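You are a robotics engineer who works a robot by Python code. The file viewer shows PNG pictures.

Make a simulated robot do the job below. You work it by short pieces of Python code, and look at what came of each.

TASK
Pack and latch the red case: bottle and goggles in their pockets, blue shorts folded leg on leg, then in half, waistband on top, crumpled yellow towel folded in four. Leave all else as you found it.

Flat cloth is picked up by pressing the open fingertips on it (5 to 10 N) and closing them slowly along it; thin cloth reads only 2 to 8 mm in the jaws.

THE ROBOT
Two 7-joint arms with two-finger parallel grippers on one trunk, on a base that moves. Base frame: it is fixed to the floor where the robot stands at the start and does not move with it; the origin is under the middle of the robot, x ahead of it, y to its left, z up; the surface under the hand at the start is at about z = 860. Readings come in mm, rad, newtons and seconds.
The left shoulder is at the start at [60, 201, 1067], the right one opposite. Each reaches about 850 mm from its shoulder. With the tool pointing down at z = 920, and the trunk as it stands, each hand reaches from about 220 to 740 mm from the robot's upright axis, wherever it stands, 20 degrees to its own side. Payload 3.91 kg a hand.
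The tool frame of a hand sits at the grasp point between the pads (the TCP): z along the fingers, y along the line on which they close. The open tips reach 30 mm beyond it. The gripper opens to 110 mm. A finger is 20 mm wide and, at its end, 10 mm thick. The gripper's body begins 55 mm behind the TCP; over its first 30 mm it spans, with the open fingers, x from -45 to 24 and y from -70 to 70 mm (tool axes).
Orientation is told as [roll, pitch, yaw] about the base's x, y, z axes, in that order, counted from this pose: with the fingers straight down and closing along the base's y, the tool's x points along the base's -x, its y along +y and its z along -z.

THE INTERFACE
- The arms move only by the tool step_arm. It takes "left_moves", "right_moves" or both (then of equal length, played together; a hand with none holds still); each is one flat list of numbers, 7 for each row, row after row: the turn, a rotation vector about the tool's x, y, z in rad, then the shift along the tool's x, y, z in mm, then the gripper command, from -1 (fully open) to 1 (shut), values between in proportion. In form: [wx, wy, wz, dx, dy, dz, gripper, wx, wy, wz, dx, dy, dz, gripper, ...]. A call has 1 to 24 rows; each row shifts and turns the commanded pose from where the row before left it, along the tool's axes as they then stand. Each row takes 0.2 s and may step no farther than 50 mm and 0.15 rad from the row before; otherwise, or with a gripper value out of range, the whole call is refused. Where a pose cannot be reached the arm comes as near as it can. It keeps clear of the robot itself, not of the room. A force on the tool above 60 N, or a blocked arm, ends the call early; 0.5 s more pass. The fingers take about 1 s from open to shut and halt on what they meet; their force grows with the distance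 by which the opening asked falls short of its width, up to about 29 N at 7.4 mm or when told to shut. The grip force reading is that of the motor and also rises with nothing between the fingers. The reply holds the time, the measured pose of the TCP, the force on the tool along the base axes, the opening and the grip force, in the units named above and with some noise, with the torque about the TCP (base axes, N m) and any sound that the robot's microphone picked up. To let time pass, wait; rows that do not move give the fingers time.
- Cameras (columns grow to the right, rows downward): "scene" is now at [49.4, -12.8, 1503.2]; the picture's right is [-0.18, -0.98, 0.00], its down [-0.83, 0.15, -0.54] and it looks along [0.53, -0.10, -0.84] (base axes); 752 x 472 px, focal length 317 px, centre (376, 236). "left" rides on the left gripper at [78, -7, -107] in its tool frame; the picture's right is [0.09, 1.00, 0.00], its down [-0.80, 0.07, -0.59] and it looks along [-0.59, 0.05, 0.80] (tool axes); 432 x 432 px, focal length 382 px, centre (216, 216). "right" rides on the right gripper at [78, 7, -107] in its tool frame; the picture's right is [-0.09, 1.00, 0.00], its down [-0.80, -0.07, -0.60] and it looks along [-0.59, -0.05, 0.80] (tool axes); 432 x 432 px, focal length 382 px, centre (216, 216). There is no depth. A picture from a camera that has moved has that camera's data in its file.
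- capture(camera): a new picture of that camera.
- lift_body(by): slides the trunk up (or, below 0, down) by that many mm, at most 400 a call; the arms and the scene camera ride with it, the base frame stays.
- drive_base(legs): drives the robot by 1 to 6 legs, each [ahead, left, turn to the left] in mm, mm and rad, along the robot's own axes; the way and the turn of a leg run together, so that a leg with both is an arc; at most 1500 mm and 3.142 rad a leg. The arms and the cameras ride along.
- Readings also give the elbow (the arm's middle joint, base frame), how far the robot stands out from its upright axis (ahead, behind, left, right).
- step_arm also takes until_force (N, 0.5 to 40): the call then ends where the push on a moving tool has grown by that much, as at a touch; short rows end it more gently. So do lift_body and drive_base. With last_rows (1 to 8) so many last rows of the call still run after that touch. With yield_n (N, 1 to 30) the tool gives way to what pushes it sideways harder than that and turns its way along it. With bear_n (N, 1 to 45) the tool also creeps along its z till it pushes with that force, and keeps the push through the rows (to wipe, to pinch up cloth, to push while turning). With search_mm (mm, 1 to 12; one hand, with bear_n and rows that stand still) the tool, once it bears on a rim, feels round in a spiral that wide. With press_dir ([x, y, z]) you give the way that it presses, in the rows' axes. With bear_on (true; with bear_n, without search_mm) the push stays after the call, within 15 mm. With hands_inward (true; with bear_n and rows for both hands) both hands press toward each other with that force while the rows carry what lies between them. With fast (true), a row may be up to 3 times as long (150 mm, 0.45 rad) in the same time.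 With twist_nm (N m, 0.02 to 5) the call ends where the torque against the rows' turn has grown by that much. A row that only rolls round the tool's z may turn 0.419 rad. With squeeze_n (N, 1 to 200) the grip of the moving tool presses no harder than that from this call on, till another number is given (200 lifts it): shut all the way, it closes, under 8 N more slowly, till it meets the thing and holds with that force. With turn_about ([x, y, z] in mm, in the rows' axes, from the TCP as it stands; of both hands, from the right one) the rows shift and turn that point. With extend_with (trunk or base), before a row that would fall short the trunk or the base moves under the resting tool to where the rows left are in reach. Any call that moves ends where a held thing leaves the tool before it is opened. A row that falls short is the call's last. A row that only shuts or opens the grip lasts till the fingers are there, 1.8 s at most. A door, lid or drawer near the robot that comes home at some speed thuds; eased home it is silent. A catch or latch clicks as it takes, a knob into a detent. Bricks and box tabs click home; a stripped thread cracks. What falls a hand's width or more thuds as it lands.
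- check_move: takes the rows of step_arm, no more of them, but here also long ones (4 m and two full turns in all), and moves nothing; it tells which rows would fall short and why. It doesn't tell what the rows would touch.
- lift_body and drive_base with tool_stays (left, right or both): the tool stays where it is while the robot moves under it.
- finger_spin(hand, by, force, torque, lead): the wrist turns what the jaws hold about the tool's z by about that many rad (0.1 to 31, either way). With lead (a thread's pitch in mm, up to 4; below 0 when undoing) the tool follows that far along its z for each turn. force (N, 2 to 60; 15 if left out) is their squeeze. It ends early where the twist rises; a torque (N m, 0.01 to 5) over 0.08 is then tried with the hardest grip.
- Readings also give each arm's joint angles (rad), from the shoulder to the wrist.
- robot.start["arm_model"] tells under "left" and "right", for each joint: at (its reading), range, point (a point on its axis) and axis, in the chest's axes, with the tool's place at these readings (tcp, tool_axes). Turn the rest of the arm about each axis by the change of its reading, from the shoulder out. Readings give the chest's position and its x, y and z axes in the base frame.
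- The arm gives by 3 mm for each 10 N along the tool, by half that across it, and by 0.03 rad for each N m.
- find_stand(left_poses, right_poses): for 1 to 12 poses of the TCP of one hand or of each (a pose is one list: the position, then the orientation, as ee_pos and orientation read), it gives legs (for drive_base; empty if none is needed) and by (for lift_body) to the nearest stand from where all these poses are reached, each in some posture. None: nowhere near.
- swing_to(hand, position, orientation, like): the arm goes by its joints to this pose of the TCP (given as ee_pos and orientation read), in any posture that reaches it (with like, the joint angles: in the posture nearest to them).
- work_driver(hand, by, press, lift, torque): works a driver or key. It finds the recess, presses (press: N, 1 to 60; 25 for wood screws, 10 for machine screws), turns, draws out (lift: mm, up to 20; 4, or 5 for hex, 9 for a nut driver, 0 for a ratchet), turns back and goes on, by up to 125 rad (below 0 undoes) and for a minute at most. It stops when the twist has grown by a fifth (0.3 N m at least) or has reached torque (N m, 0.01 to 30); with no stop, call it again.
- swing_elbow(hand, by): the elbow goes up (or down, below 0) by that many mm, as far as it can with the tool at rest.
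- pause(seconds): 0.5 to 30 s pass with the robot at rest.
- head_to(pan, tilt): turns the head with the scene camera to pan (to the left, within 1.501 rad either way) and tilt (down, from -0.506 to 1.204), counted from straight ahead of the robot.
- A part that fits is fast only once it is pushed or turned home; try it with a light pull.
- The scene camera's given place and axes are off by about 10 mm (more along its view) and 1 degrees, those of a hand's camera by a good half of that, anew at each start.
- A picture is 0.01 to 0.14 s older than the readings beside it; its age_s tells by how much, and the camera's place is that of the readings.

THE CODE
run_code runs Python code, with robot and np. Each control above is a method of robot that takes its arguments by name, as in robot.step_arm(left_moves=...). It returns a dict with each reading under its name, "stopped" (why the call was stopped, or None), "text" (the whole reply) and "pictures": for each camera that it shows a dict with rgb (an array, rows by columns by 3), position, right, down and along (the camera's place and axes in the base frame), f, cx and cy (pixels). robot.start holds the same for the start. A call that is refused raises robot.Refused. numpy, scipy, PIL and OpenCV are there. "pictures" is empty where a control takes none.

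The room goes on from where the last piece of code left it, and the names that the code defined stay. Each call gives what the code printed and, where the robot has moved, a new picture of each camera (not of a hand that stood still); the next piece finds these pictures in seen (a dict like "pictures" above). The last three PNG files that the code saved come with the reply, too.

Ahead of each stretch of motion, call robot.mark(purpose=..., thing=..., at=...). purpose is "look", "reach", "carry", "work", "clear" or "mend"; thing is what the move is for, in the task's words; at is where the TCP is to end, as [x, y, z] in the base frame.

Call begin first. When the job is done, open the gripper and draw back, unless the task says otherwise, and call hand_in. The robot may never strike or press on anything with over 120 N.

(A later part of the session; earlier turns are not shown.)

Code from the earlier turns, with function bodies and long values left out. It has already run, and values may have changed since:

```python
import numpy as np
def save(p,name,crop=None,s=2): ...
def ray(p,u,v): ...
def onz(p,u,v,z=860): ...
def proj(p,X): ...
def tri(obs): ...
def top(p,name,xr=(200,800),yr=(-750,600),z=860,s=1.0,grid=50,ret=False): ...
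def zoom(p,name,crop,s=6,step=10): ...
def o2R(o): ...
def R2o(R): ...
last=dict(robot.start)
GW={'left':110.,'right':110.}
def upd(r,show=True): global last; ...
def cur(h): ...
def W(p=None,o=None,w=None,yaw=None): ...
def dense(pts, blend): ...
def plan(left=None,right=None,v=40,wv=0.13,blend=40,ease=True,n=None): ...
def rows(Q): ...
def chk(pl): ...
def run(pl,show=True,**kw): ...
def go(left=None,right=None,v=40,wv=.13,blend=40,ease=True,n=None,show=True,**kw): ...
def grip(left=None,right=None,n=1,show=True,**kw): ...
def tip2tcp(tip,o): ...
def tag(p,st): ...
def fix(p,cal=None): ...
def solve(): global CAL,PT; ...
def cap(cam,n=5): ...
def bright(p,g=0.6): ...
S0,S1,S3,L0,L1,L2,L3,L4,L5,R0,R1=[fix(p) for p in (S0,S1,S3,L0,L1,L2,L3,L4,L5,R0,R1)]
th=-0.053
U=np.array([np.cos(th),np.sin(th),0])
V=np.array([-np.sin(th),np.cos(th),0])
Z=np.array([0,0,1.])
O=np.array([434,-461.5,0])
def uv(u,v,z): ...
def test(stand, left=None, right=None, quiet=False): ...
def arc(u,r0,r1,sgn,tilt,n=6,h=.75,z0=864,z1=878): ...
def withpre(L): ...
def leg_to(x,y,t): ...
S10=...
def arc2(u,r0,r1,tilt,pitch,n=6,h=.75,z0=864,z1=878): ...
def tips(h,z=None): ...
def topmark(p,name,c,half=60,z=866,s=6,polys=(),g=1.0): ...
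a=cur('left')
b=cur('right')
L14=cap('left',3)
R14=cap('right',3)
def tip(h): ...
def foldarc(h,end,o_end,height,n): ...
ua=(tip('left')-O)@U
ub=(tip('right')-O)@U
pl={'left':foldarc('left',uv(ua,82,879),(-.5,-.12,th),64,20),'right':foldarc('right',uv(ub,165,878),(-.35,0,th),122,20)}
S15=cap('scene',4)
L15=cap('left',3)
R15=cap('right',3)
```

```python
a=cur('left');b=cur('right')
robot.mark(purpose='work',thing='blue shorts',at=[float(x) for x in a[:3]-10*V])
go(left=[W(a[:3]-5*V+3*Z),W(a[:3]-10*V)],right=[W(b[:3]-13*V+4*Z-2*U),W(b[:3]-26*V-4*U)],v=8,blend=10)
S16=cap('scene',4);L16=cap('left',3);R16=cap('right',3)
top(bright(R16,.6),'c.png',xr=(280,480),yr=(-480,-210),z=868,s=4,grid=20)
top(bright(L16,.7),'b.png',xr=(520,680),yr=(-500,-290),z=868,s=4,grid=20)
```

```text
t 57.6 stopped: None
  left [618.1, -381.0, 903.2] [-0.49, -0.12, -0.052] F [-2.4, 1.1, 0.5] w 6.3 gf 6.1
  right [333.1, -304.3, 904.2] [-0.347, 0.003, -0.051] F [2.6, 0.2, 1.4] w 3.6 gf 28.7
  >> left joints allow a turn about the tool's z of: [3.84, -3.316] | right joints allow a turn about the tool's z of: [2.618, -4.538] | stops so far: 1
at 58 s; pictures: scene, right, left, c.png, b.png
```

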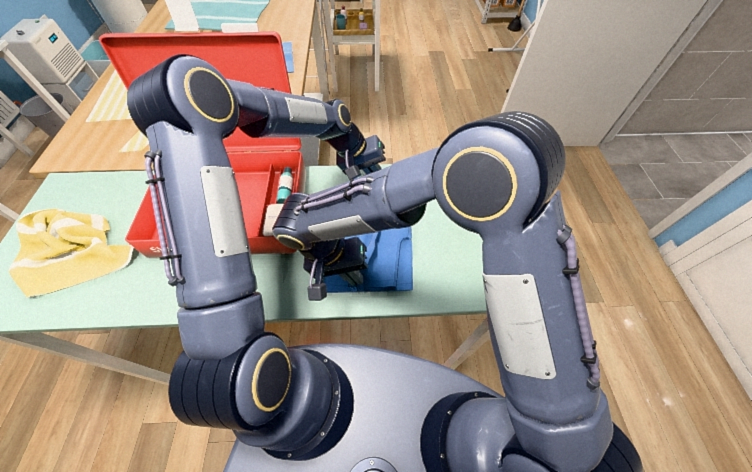

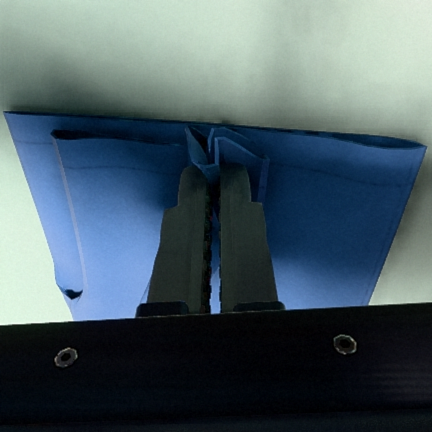

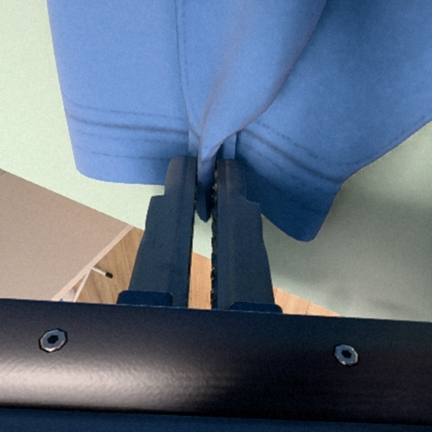

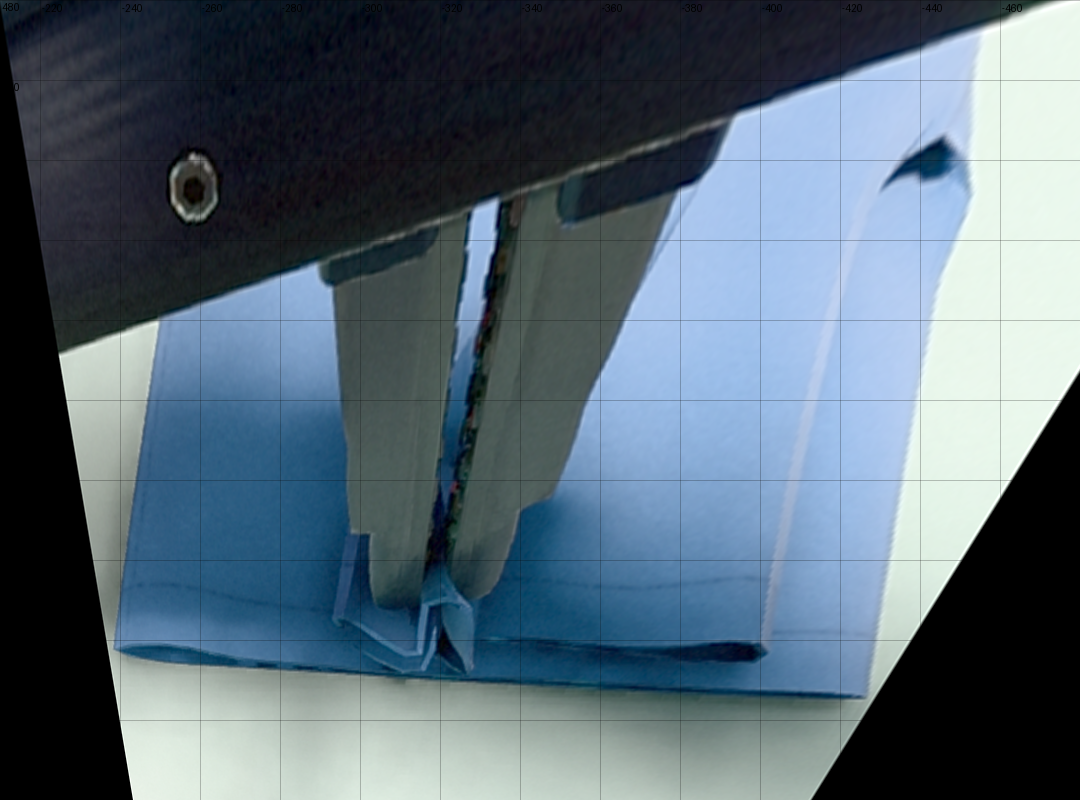

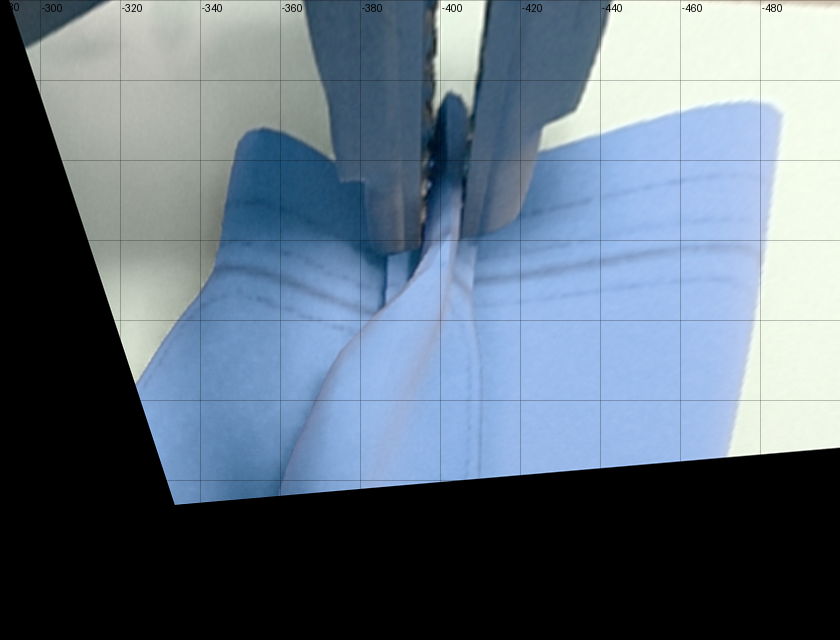

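```python
def relay(h,u,a,b,tilt,pitch,zend,phimax,n):
    Q=[cur(h)]
    s=np.linspace(0,1,n+1)[1:]
    for t in s:
        ph=phimax*np.sin(np.pi*t)**1.3 if t<1 else 0
        p=uv(u,a*np.cos(ph),zend+b*np.sin(ph))
        o=(-tilt*(1-ph/np.pi*.8),pitch,th)
        Q.append(np.r_[tip2tcp(p,o),o,0])
    return np.array(Q)
pl={'left':relay('left',182,73,48,.5,-.12,879,1.5,20),'right':relay('right',-106,140,116,.35,0,878,1.5,20)}
print(np.abs(rows(pl['right'])[:,3:6]).max(0));chk(pl)
robot.mark(purpose='mend',thing='blue shorts',at=[float(x) for x in pl['left'][-1,:3]])
run(pl)
S16=cap('scene',4);L16=cap('left',3);R16=cap('right',3)
top(bright(R16,.6),'c.png',xr=(280,480),yr=(-480,-210),z=868,s=4,grid=20)
top(bright(L16,.7),'b.png',xr=(520,680),yr=(-500,-290),z=868,s=4,grid=20)
```

```text
[ 3.027 25.537 18.559]
rows 20 every row is in reach
t 62.6 stopped: None
  left [617.5, -383.4, 904.9] [-0.506, -0.126, -0.047] F [-1.5, 0.1, -0.1] w 6.1 gf 5.7
  right [335.6, -305.7, 905.6] [-0.354, 0.007, -0.052] F [1.4, -0.8, 1.0] w 3.6 gf 28.6
  >> left joints allow a turn about the tool's z of: [3.84, -3.491] | right joints allow a turn about the tool's z of: [2.618, -4.538] | stops so far: 1
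at 63 s; pictures: scene, left, c.png, b.png
```

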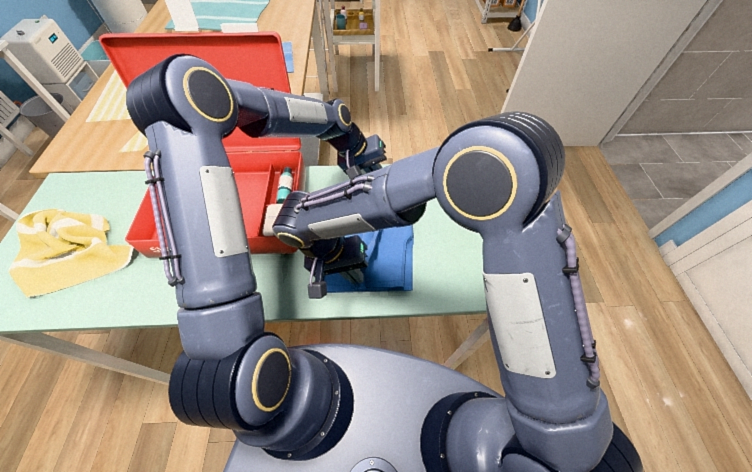

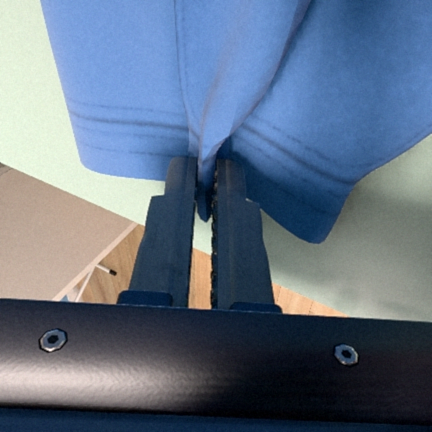

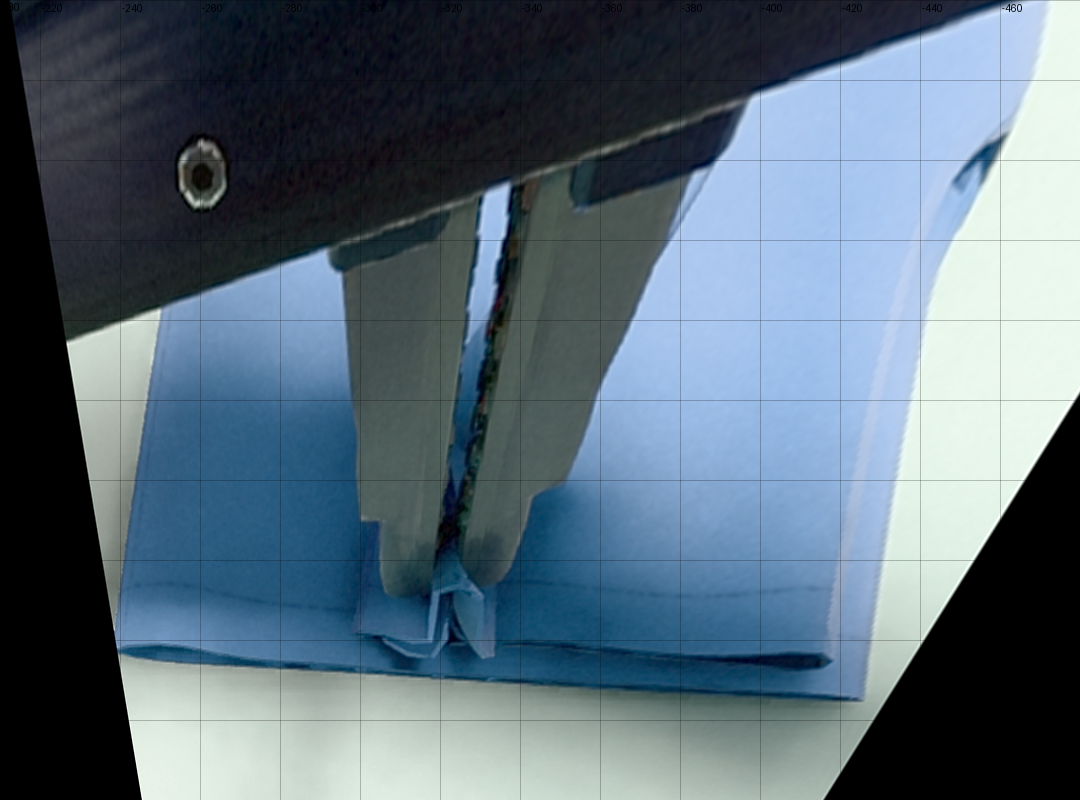

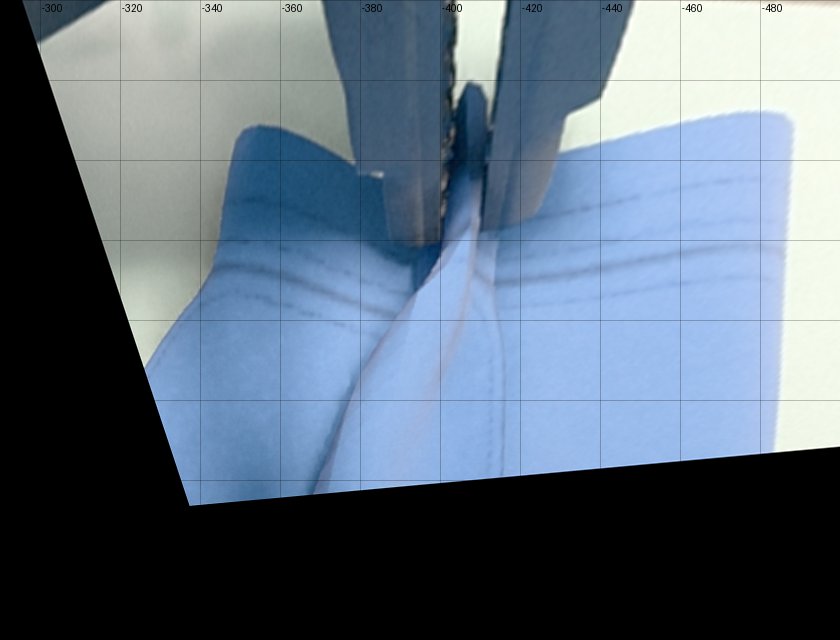

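```python
a=cur('left');b=cur('right')
robot.mark(purpose='work',thing='blue shorts',at=[float(x) for x in a[:3]+20*V])
grip(left=22,right=20,show=False)
ta,tb=tip('left'),tip('right')
oa=(-.35,-.12,th);ob_=(-.2,0,th)
go(left=[W(tip2tcp(ta+30*V+3*Z,oa),oa,w=44)],right=[W(tip2tcp(tb+34*V+2*Z,ob_),ob_,w=44)],v=10,wv=.05)
L17=cap('left',3);R17=cap('right',3)
zoom(bright(R17,.6),'a.png',(0,80,432,330),3.2,20)
zoom(bright(L17,.7),'b.png',(0,0,432,300),3,20)
```

```text
t 70.6 stopped: None
  left [617.6, -360.5, 910.1] [-0.347, -0.124, -0.058] F [0.3, -0.2, 0.0] w 42.1 gf 0.0
  right [336.7, -278.1, 909.1] [-0.194, 0.0, -0.052] F [-0.3, -0.3, -0.7] w 45.0 gf 0.1
  >> left joints allow a turn about the tool's z of: [3.84, -3.316] | right joints allow a turn about the tool's z of: [2.618, -4.538] | stops so far: 1
at 71 s; pictures: scene, right, left, a.png, b.png
```

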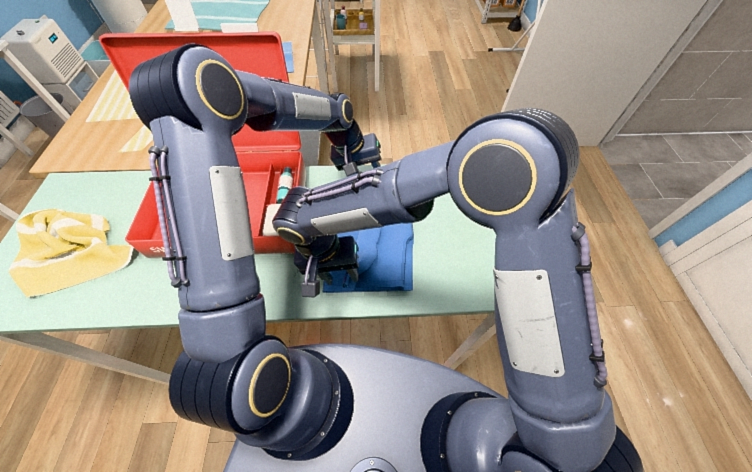

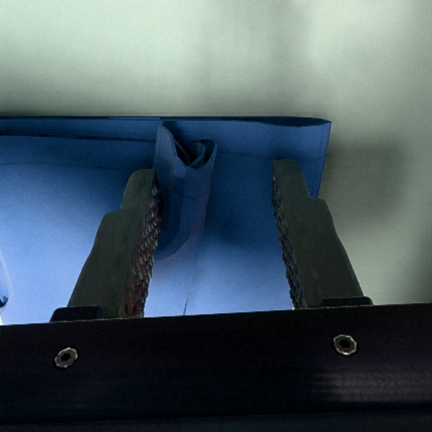

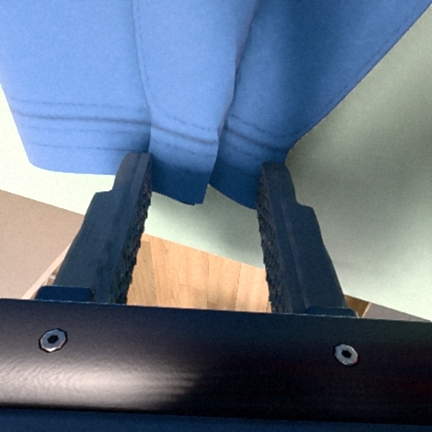

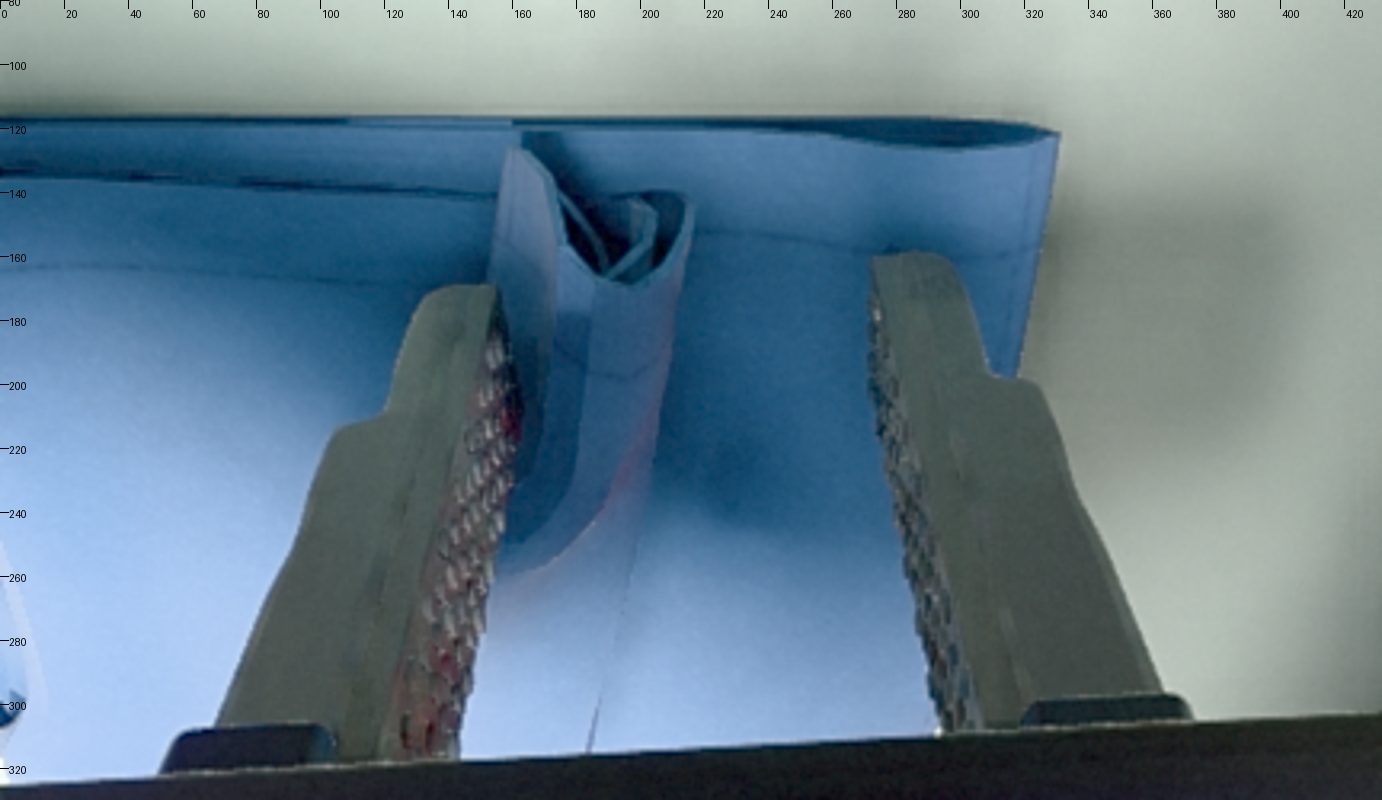

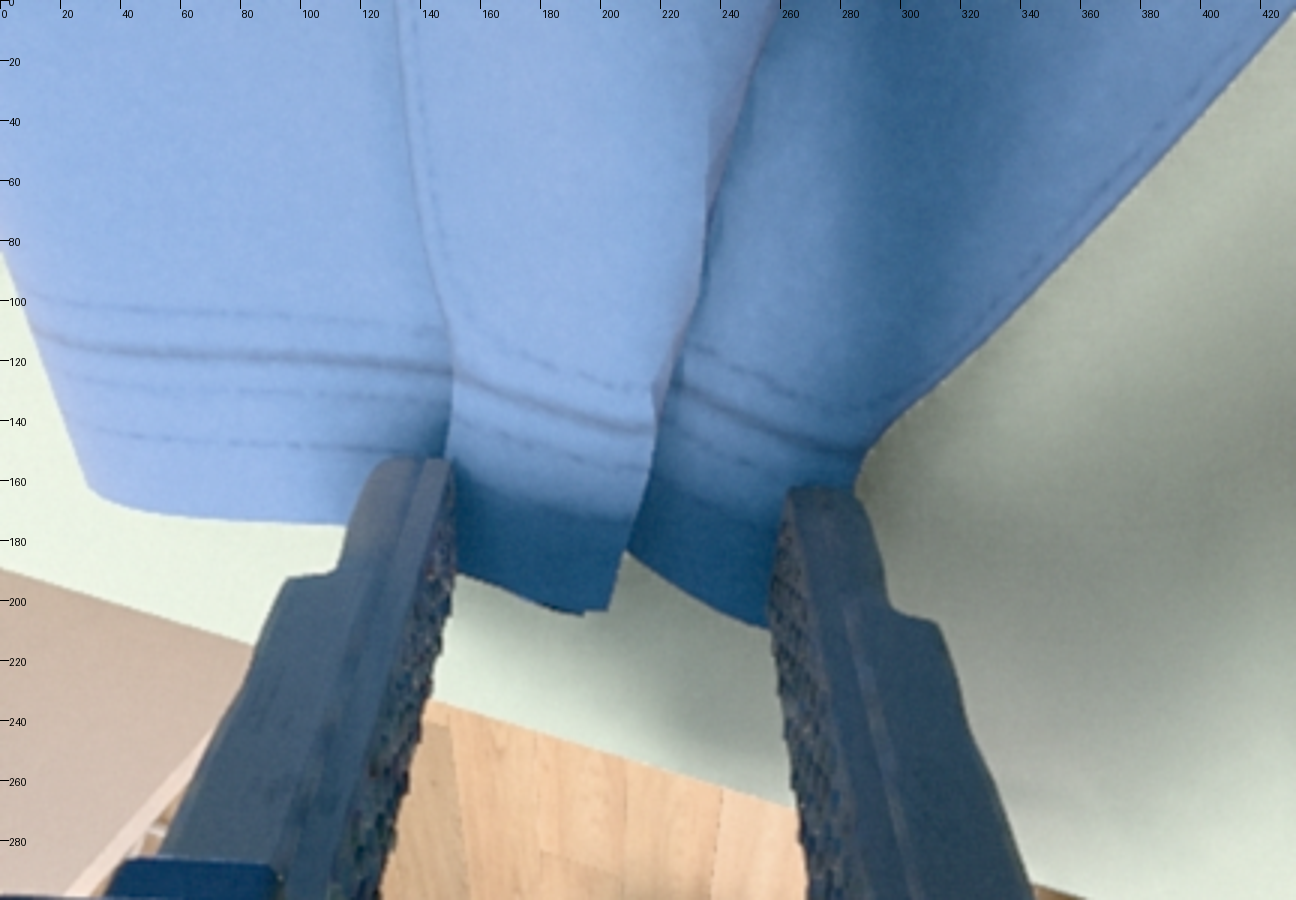

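```python
ta,tb=tip('left'),tip('right')
print((ta-O)@V,(tb-O)@V,ta[2],tb[2])
oa=(-.1,-.12,th);ob_=(0,0,th);oa2=(0,-.12,th);ob2=(.1,0,th)
def at(t,dv,z): 
    q=t+dv*V;q[2]=z;return q
pl=plan(left=[W(tip2tcp(at(ta,15,874),(-.25,-.12,th)),(-.25,-.12,th)),W(tip2tcp(at(ta,62,876),oa),oa),W(tip2tcp(at(ta,75,915),oa2),oa2)],
        right=[W(tip2tcp(at(tb,15,874),(-.14,0,th)),(-.14,0,th)),W(tip2tcp(at(tb,74,875),ob_),ob_),W(tip2tcp(at(tb,86,915),ob2),ob2)],v=14,wv=.06,blend=10)
chk(pl)
robot.mark(purpose='work',thing='blue shorts',at=[float(x) for x in pl['left'][-1,:3]])
run(pl)
L18=cap('left',3);R18=cap('right',3)
zoom(bright(R18,.6),'a.png',(0,0,432,330),3,20)
zoom(bright(L18,.7),'b.png',(0,0,432,300),3,20)
```

```text
100.36476019548773 172.20443011498628 882.1047001083576 879.6627716341465
rows 10 every row is in reach
t 73.0 stopped: None
  left [621.5, -295.7, 944.6] [-0.005, -0.124, -0.047] F [0.0, 0.1, -0.3] w 45.2 gf 0.1
  right [340.6, -200.5, 944.6] [0.094, -0.004, -0.052] F [0.0, -0.4, -0.5] w 45.0 gf 0.0
  >> left joints allow a turn about the tool's z of: [3.84, -2.443] | right joints allow a turn about the tool's z of: [2.443, -4.538] | stops so far: 1
at 73 s; pictures: scene, right, left, a.png, b.png
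```

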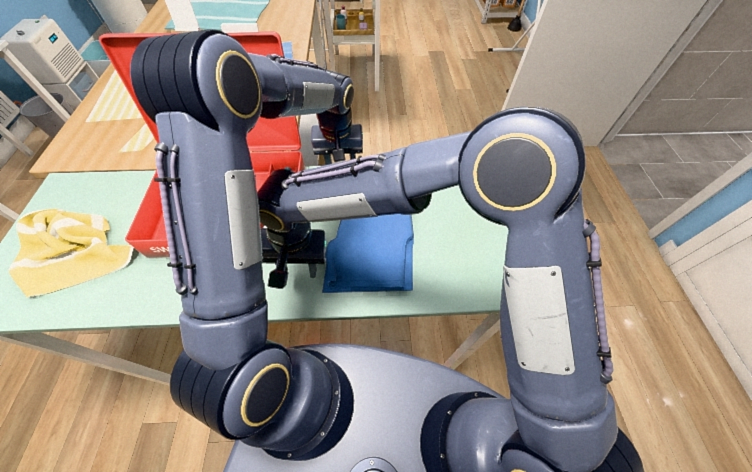

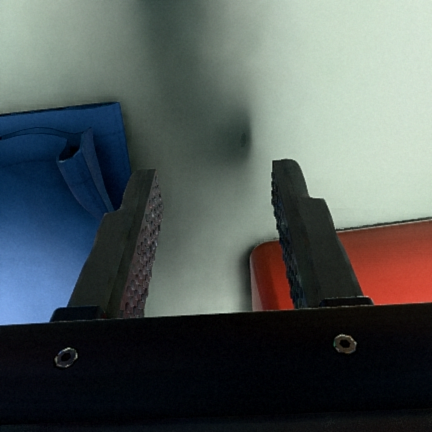

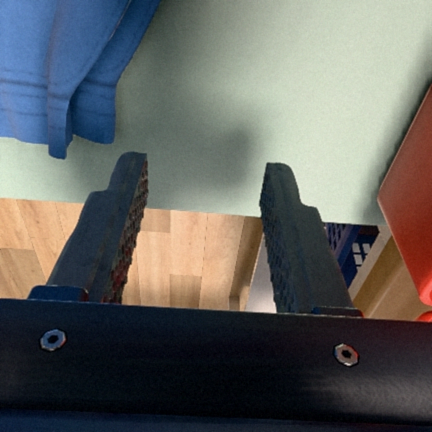

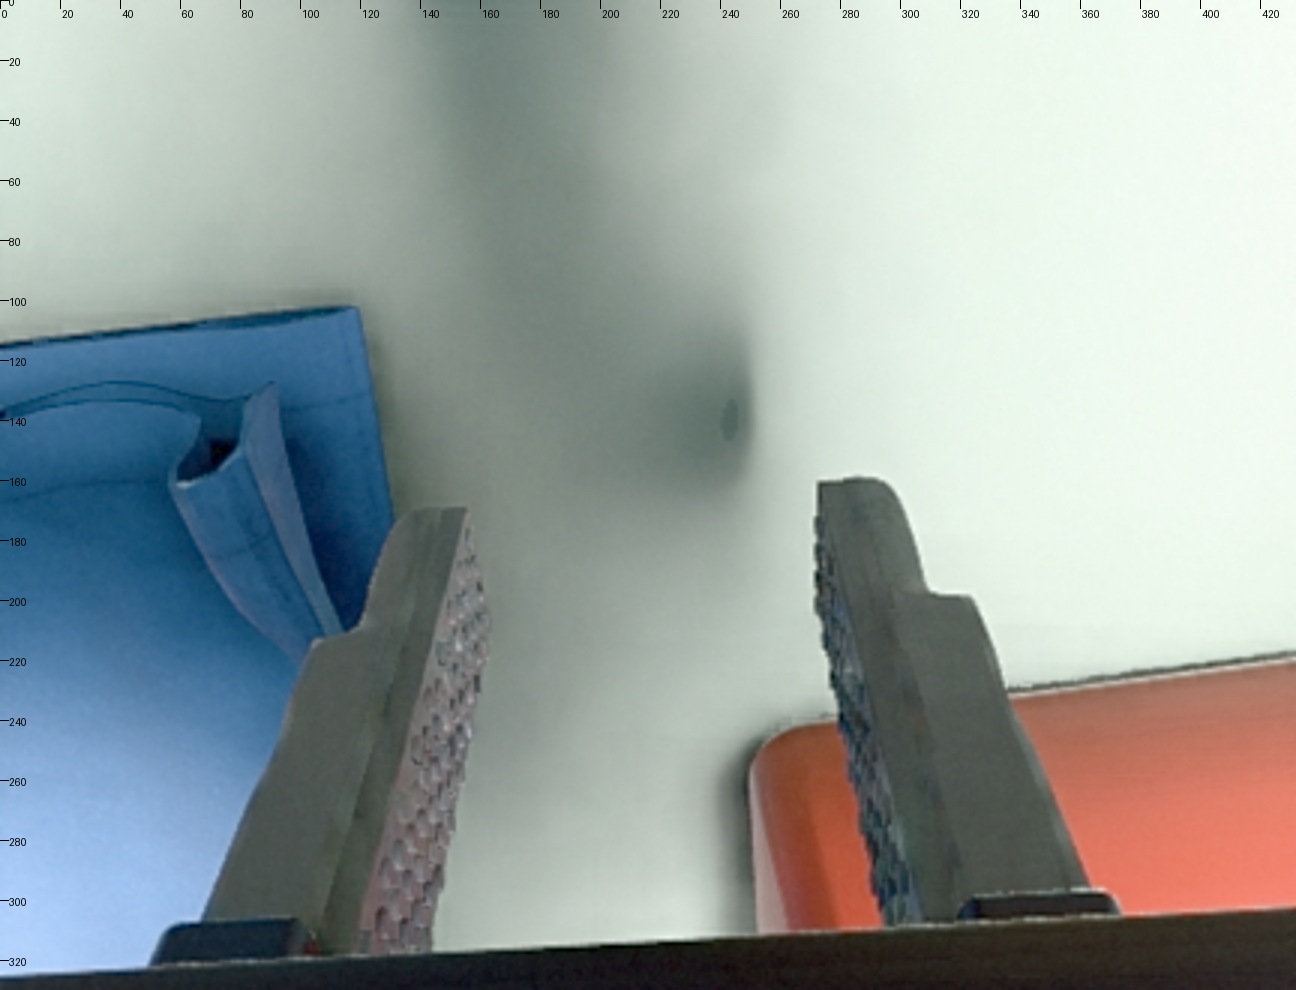

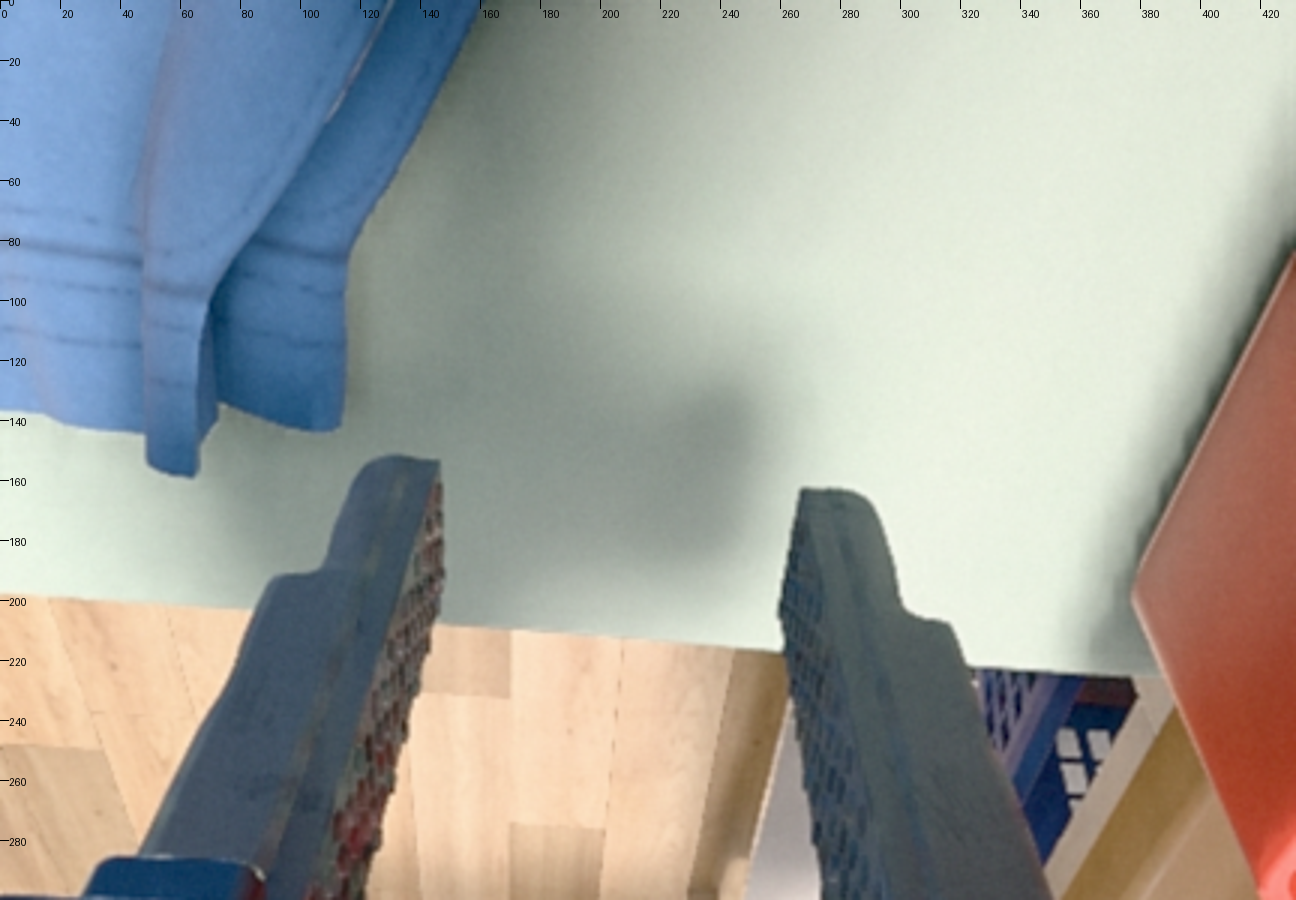

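```python
oL=(0,-.15,th-np.pi/2);oR=(0,-.15,th+np.pi/2)
uM=35
pL=tip2tcp(uv(uM,168,935),oL);pR=tip2tcp(uv(uM,32,935),oR)
pl=plan(left=[W(cur('left')[:3]+[-10,0,35]),W(pL,oL,w=56)],right=[W(cur('right')[:3]+[10,-70,35],yaw=.2),W(pR,oR,w=56)],v=40,blend=40)
chk(pl)
here=tuple(last['robot x, y, heading'])
test(here,[(pL,oL,56),(pL-70*Z,oL,0),(pL+200*Z,oL,0)],[(pR,oR,56),(pR-70*Z,oR,0),(pR+200*Z,oR,0)])
# lid geometry
for nm,o in (('lid top L',[(S1,234,36),(S10,112,44)]),('lid top R',[(S1,405,27),(S10,294,40)]),('lid bot L',[(S1,268,150),(S10,173,159)]),('rim front L',[(S1,261,234),(S10,137.5,249)])):
    print(nm,tri(o))
```

```text
rows 16 every row is in reach
(3.6, -327.2, -0.318) every row is in reach
lid top L (array([ 754.35 ,  147.3  , 1188.136]), [array([0., 0.]), array([-0., -0.])])
lid top R (array([ 747.994, -200.428, 1184.036]), [array([-0. , -0.3]), array([0. , 0.3])])
lid bot L (array([702.663, 148.25 , 940.069]), [array([0. , 0.1]), array([-0., -0.])])
rim front L (array([448.648, 163.007, 930.677]), [array([0.2, 0.7]), array([-0.1, -0.7])])
at 73 s; pictures: scene
```

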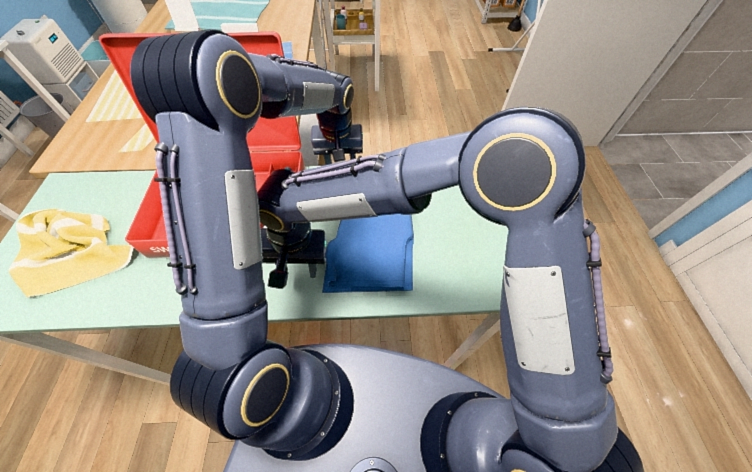

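```python
oL=(0,-.12,th-np.pi/2);oR=(0,-.18,th+np.pi/2)
pL=tip2tcp(uv(uM,168,960),oL);pR=tip2tcp(uv(uM,32,960),oR)
pl=plan(left=[W(cur('left')[:3]+[-15,-5,45],(0,-.12,-.3)),W(pL,oL,w=56)],right=[W(cur('right')[:3]+[5,-90,40],yaw=.3),W(pR,oR,w=56)],v=40,blend=40)
chk(pl)
robot.mark(purpose='reach',thing='blue shorts',at=[float(x) for x in pL])
run(pl)
S19=cap('scene',4);L19=cap('left',3);R19=cap('right',3)
top(bright(L19,.7),'a.png',xr=(280,680),yr=(-520,-200),z=870,s=2.6,grid=20)
top(bright(R19,.7),'b.png',xr=(280,680),yr=(-520,-200),z=870,s=2.6,grid=20)
top(bright(S19,.8),'c.png',xr=(280,680),yr=(-520,-200),z=870,s=2.6,grid=20)
```

```text
rows 15 every row is in reach
t 76.6 stopped: None
  left [477.8, -291.9, 990.2] [-0.007, -0.119, -1.627] F [0.4, -0.2, -0.3] w 56.2 gf 0.0
  right [469.9, -437.5, 988.4] [0.004, -0.183, 1.518] F [-0.3, -0.5, 0.0] w 56.0 gf 0.1
  >> left joints allow a turn about the tool's z of: [2.618, -5.236] | right joints allow a turn about the tool's z of: [4.887, -2.269] | stops so far: 1
at 77 s; pictures: scene, right, left, a.png, b.png, c.png
```

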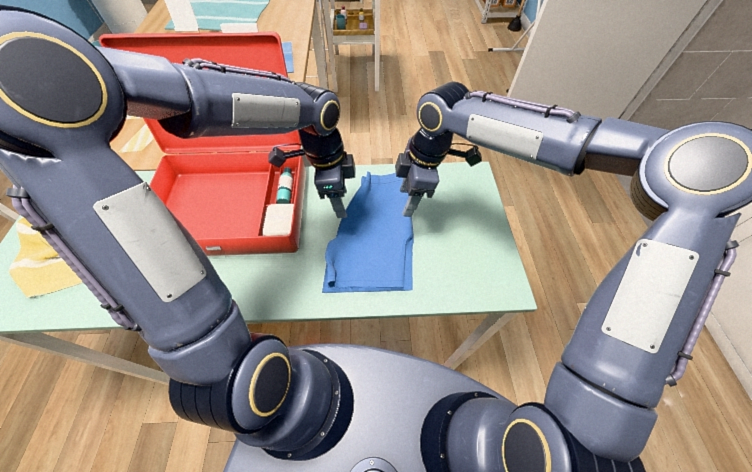

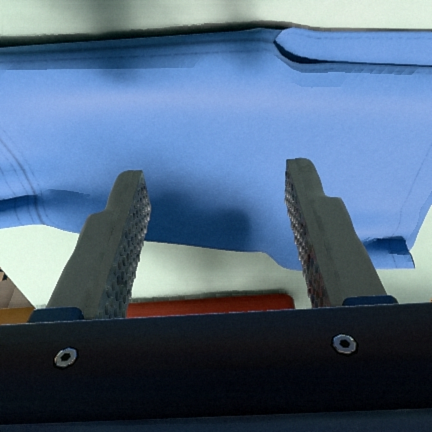

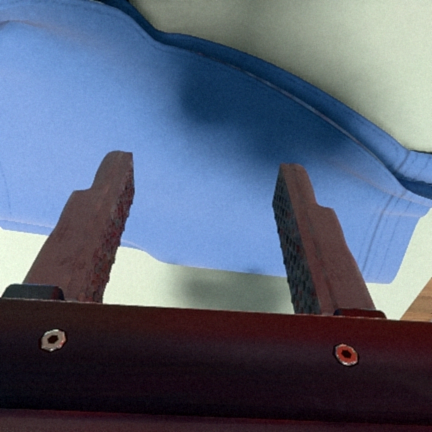

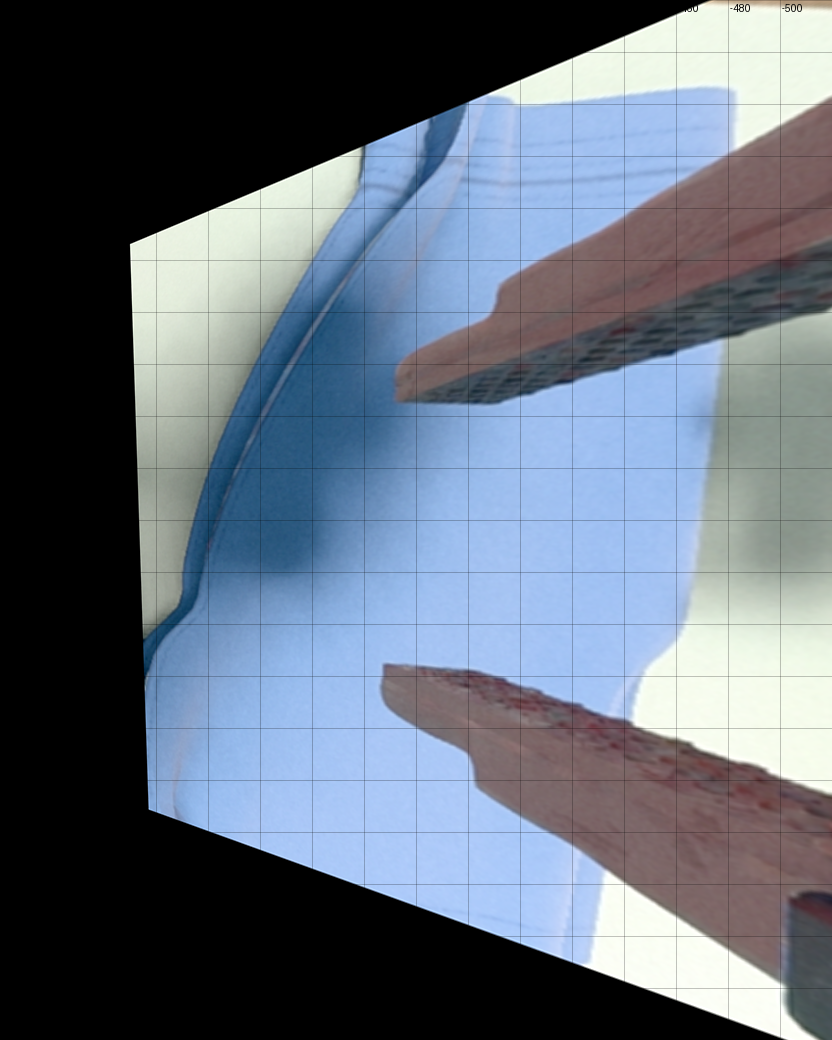

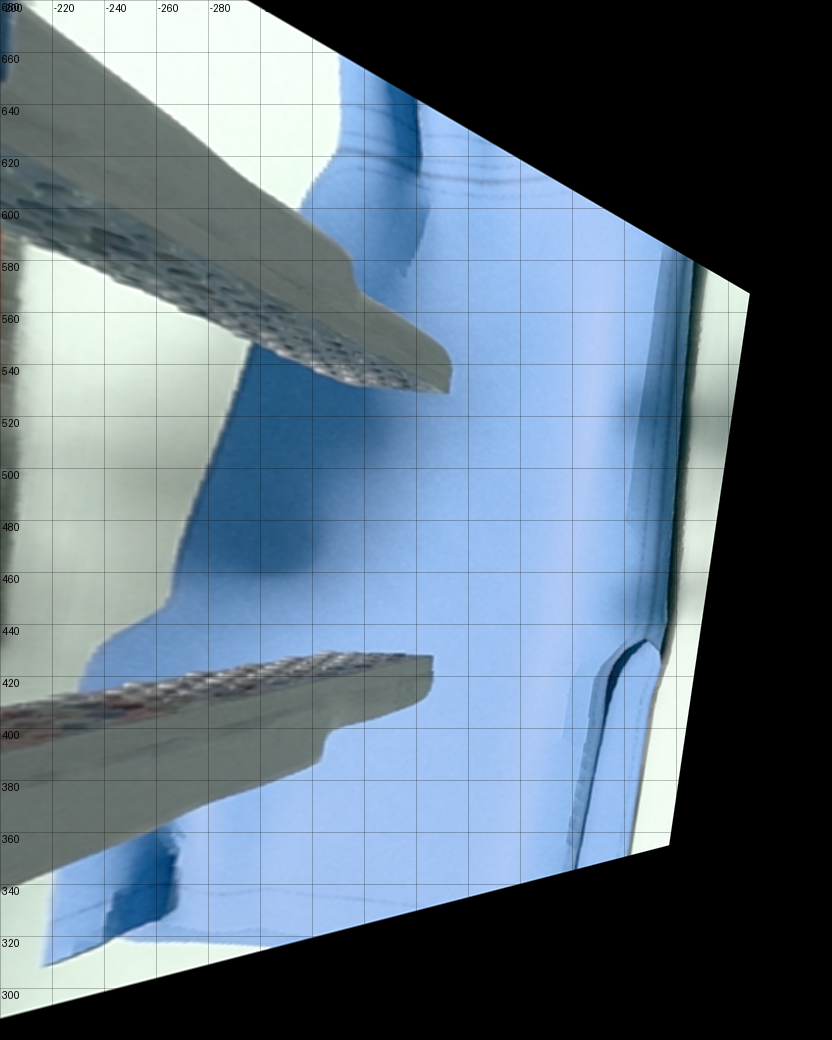

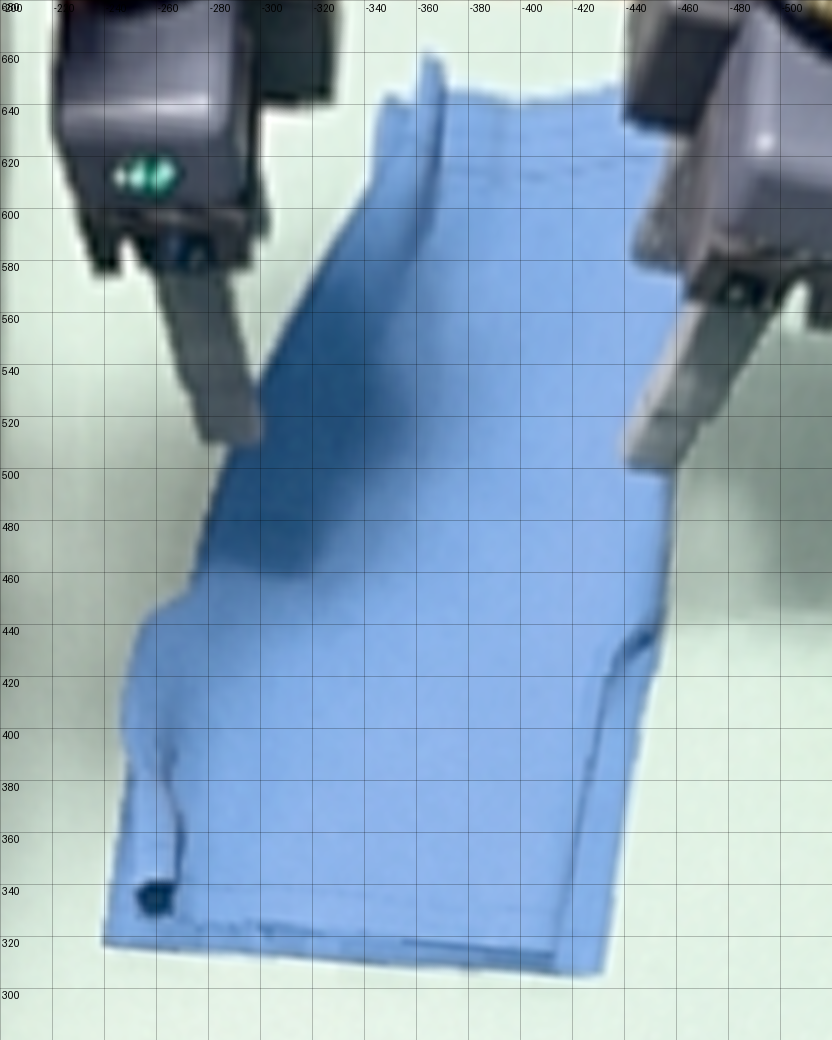

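```python
pL=tip2tcp(uv(uM,157,880),oL);pR=tip2tcp(uv(uM,33,880),oR)
robot.mark(purpose='reach',thing='blue shorts',at=[float(x) for x in pL-14*Z])
go(left=[W(pL,oL,w=56)],right=[W(pR,oR,w=56)],v=28,show=False)
def press(hands,dz=-8,f=7,still=4):
    pl=plan(**{h:[W(cur(h)[:3]+dz*Z)] for h in hands},n=2,ease=False)
    for h in pl: pl[h]=np.vstack([pl[h]]+[pl[h][-1:]]*still)
    return run(pl,bear_n=f,bear_on=True,squeeze_n=200)
r=press(['left','right'])
```

```text
t 80.1 stopped: None
  left [477.6, -303.9, 894.8] [-0.002, -0.117, -1.623] F [0.0, 0.3, 5.6] w 54.7 gf 1.0
  right [471.0, -434.7, 896.0] [-0.005, -0.182, 1.517] F [-0.8, -0.9, 6.6] w 56.0 gf 0.0
  >> left joints allow a turn about the tool's z of: [2.618, -5.236] | right joints allow a turn about the tool's z of: [5.061, -2.269] | stops so far: 1
at 80 s; pictures: scene, right, left
```

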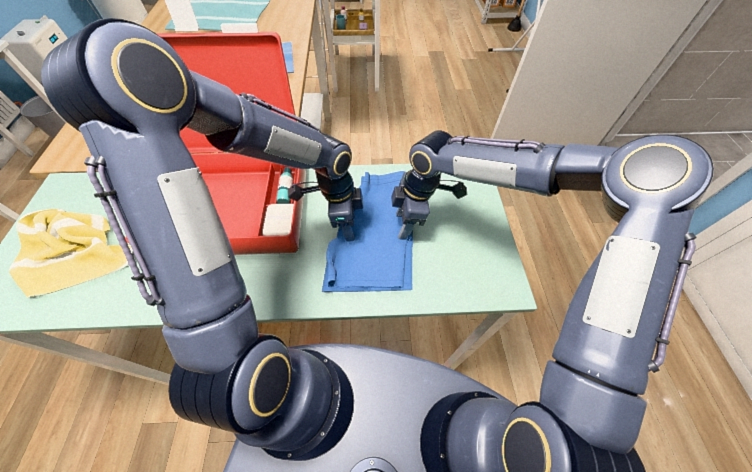

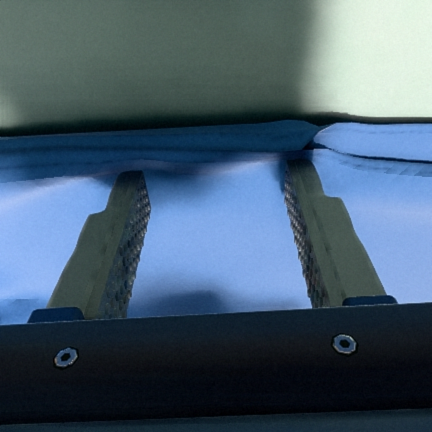

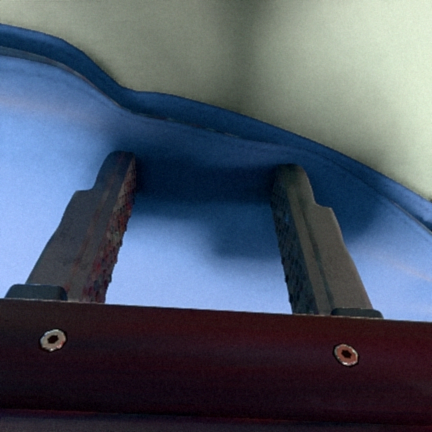

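```python
def pinch(shift,n=10,f=8,still=4):
    pl=plan(**{h:[W(cur(h)[:3]+s,w=0)] for h,s in shift.items()},n=n,ease=False)
    for h in pl: pl[h]=np.vstack([pl[h]]+[pl[h][-1:]]*still)
    return run(pl,bear_n=f,squeeze_n=200)
robot.mark(purpose='work',thing='blue shorts',at=[float(x) for x in cur('left')[:3]])
pinch({'left':0*Z,'right':0*Z},n=8,still=2)
L20=cap('left',3);R20=cap('right',3)
zoom(bright(L20,.6),'a.png',(60,40,360,310),3.5,20)
zoom(bright(R20,.6),'b.png',(60,40,360,310),3.5,20)
```

```text
t 89.5 stopped: None
  left [478.4, -304.6, 895.0] [0.005, -0.124, -1.625] F [0.7, -1.8, 6.9] w 8.6 gf 10.5
  right [471.5, -434.2, 896.1] [-0.011, -0.182, 1.513] F [1.2, 0.6, 8.0] w 8.5 gf 11.3
  >> left joints allow a turn about the tool's z of: [2.618, -5.236] | right joints allow a turn about the tool's z of: [5.061, -2.269] | stops so far: 1
at 90 s; pictures: scene, right, left, a.png, b.png
```

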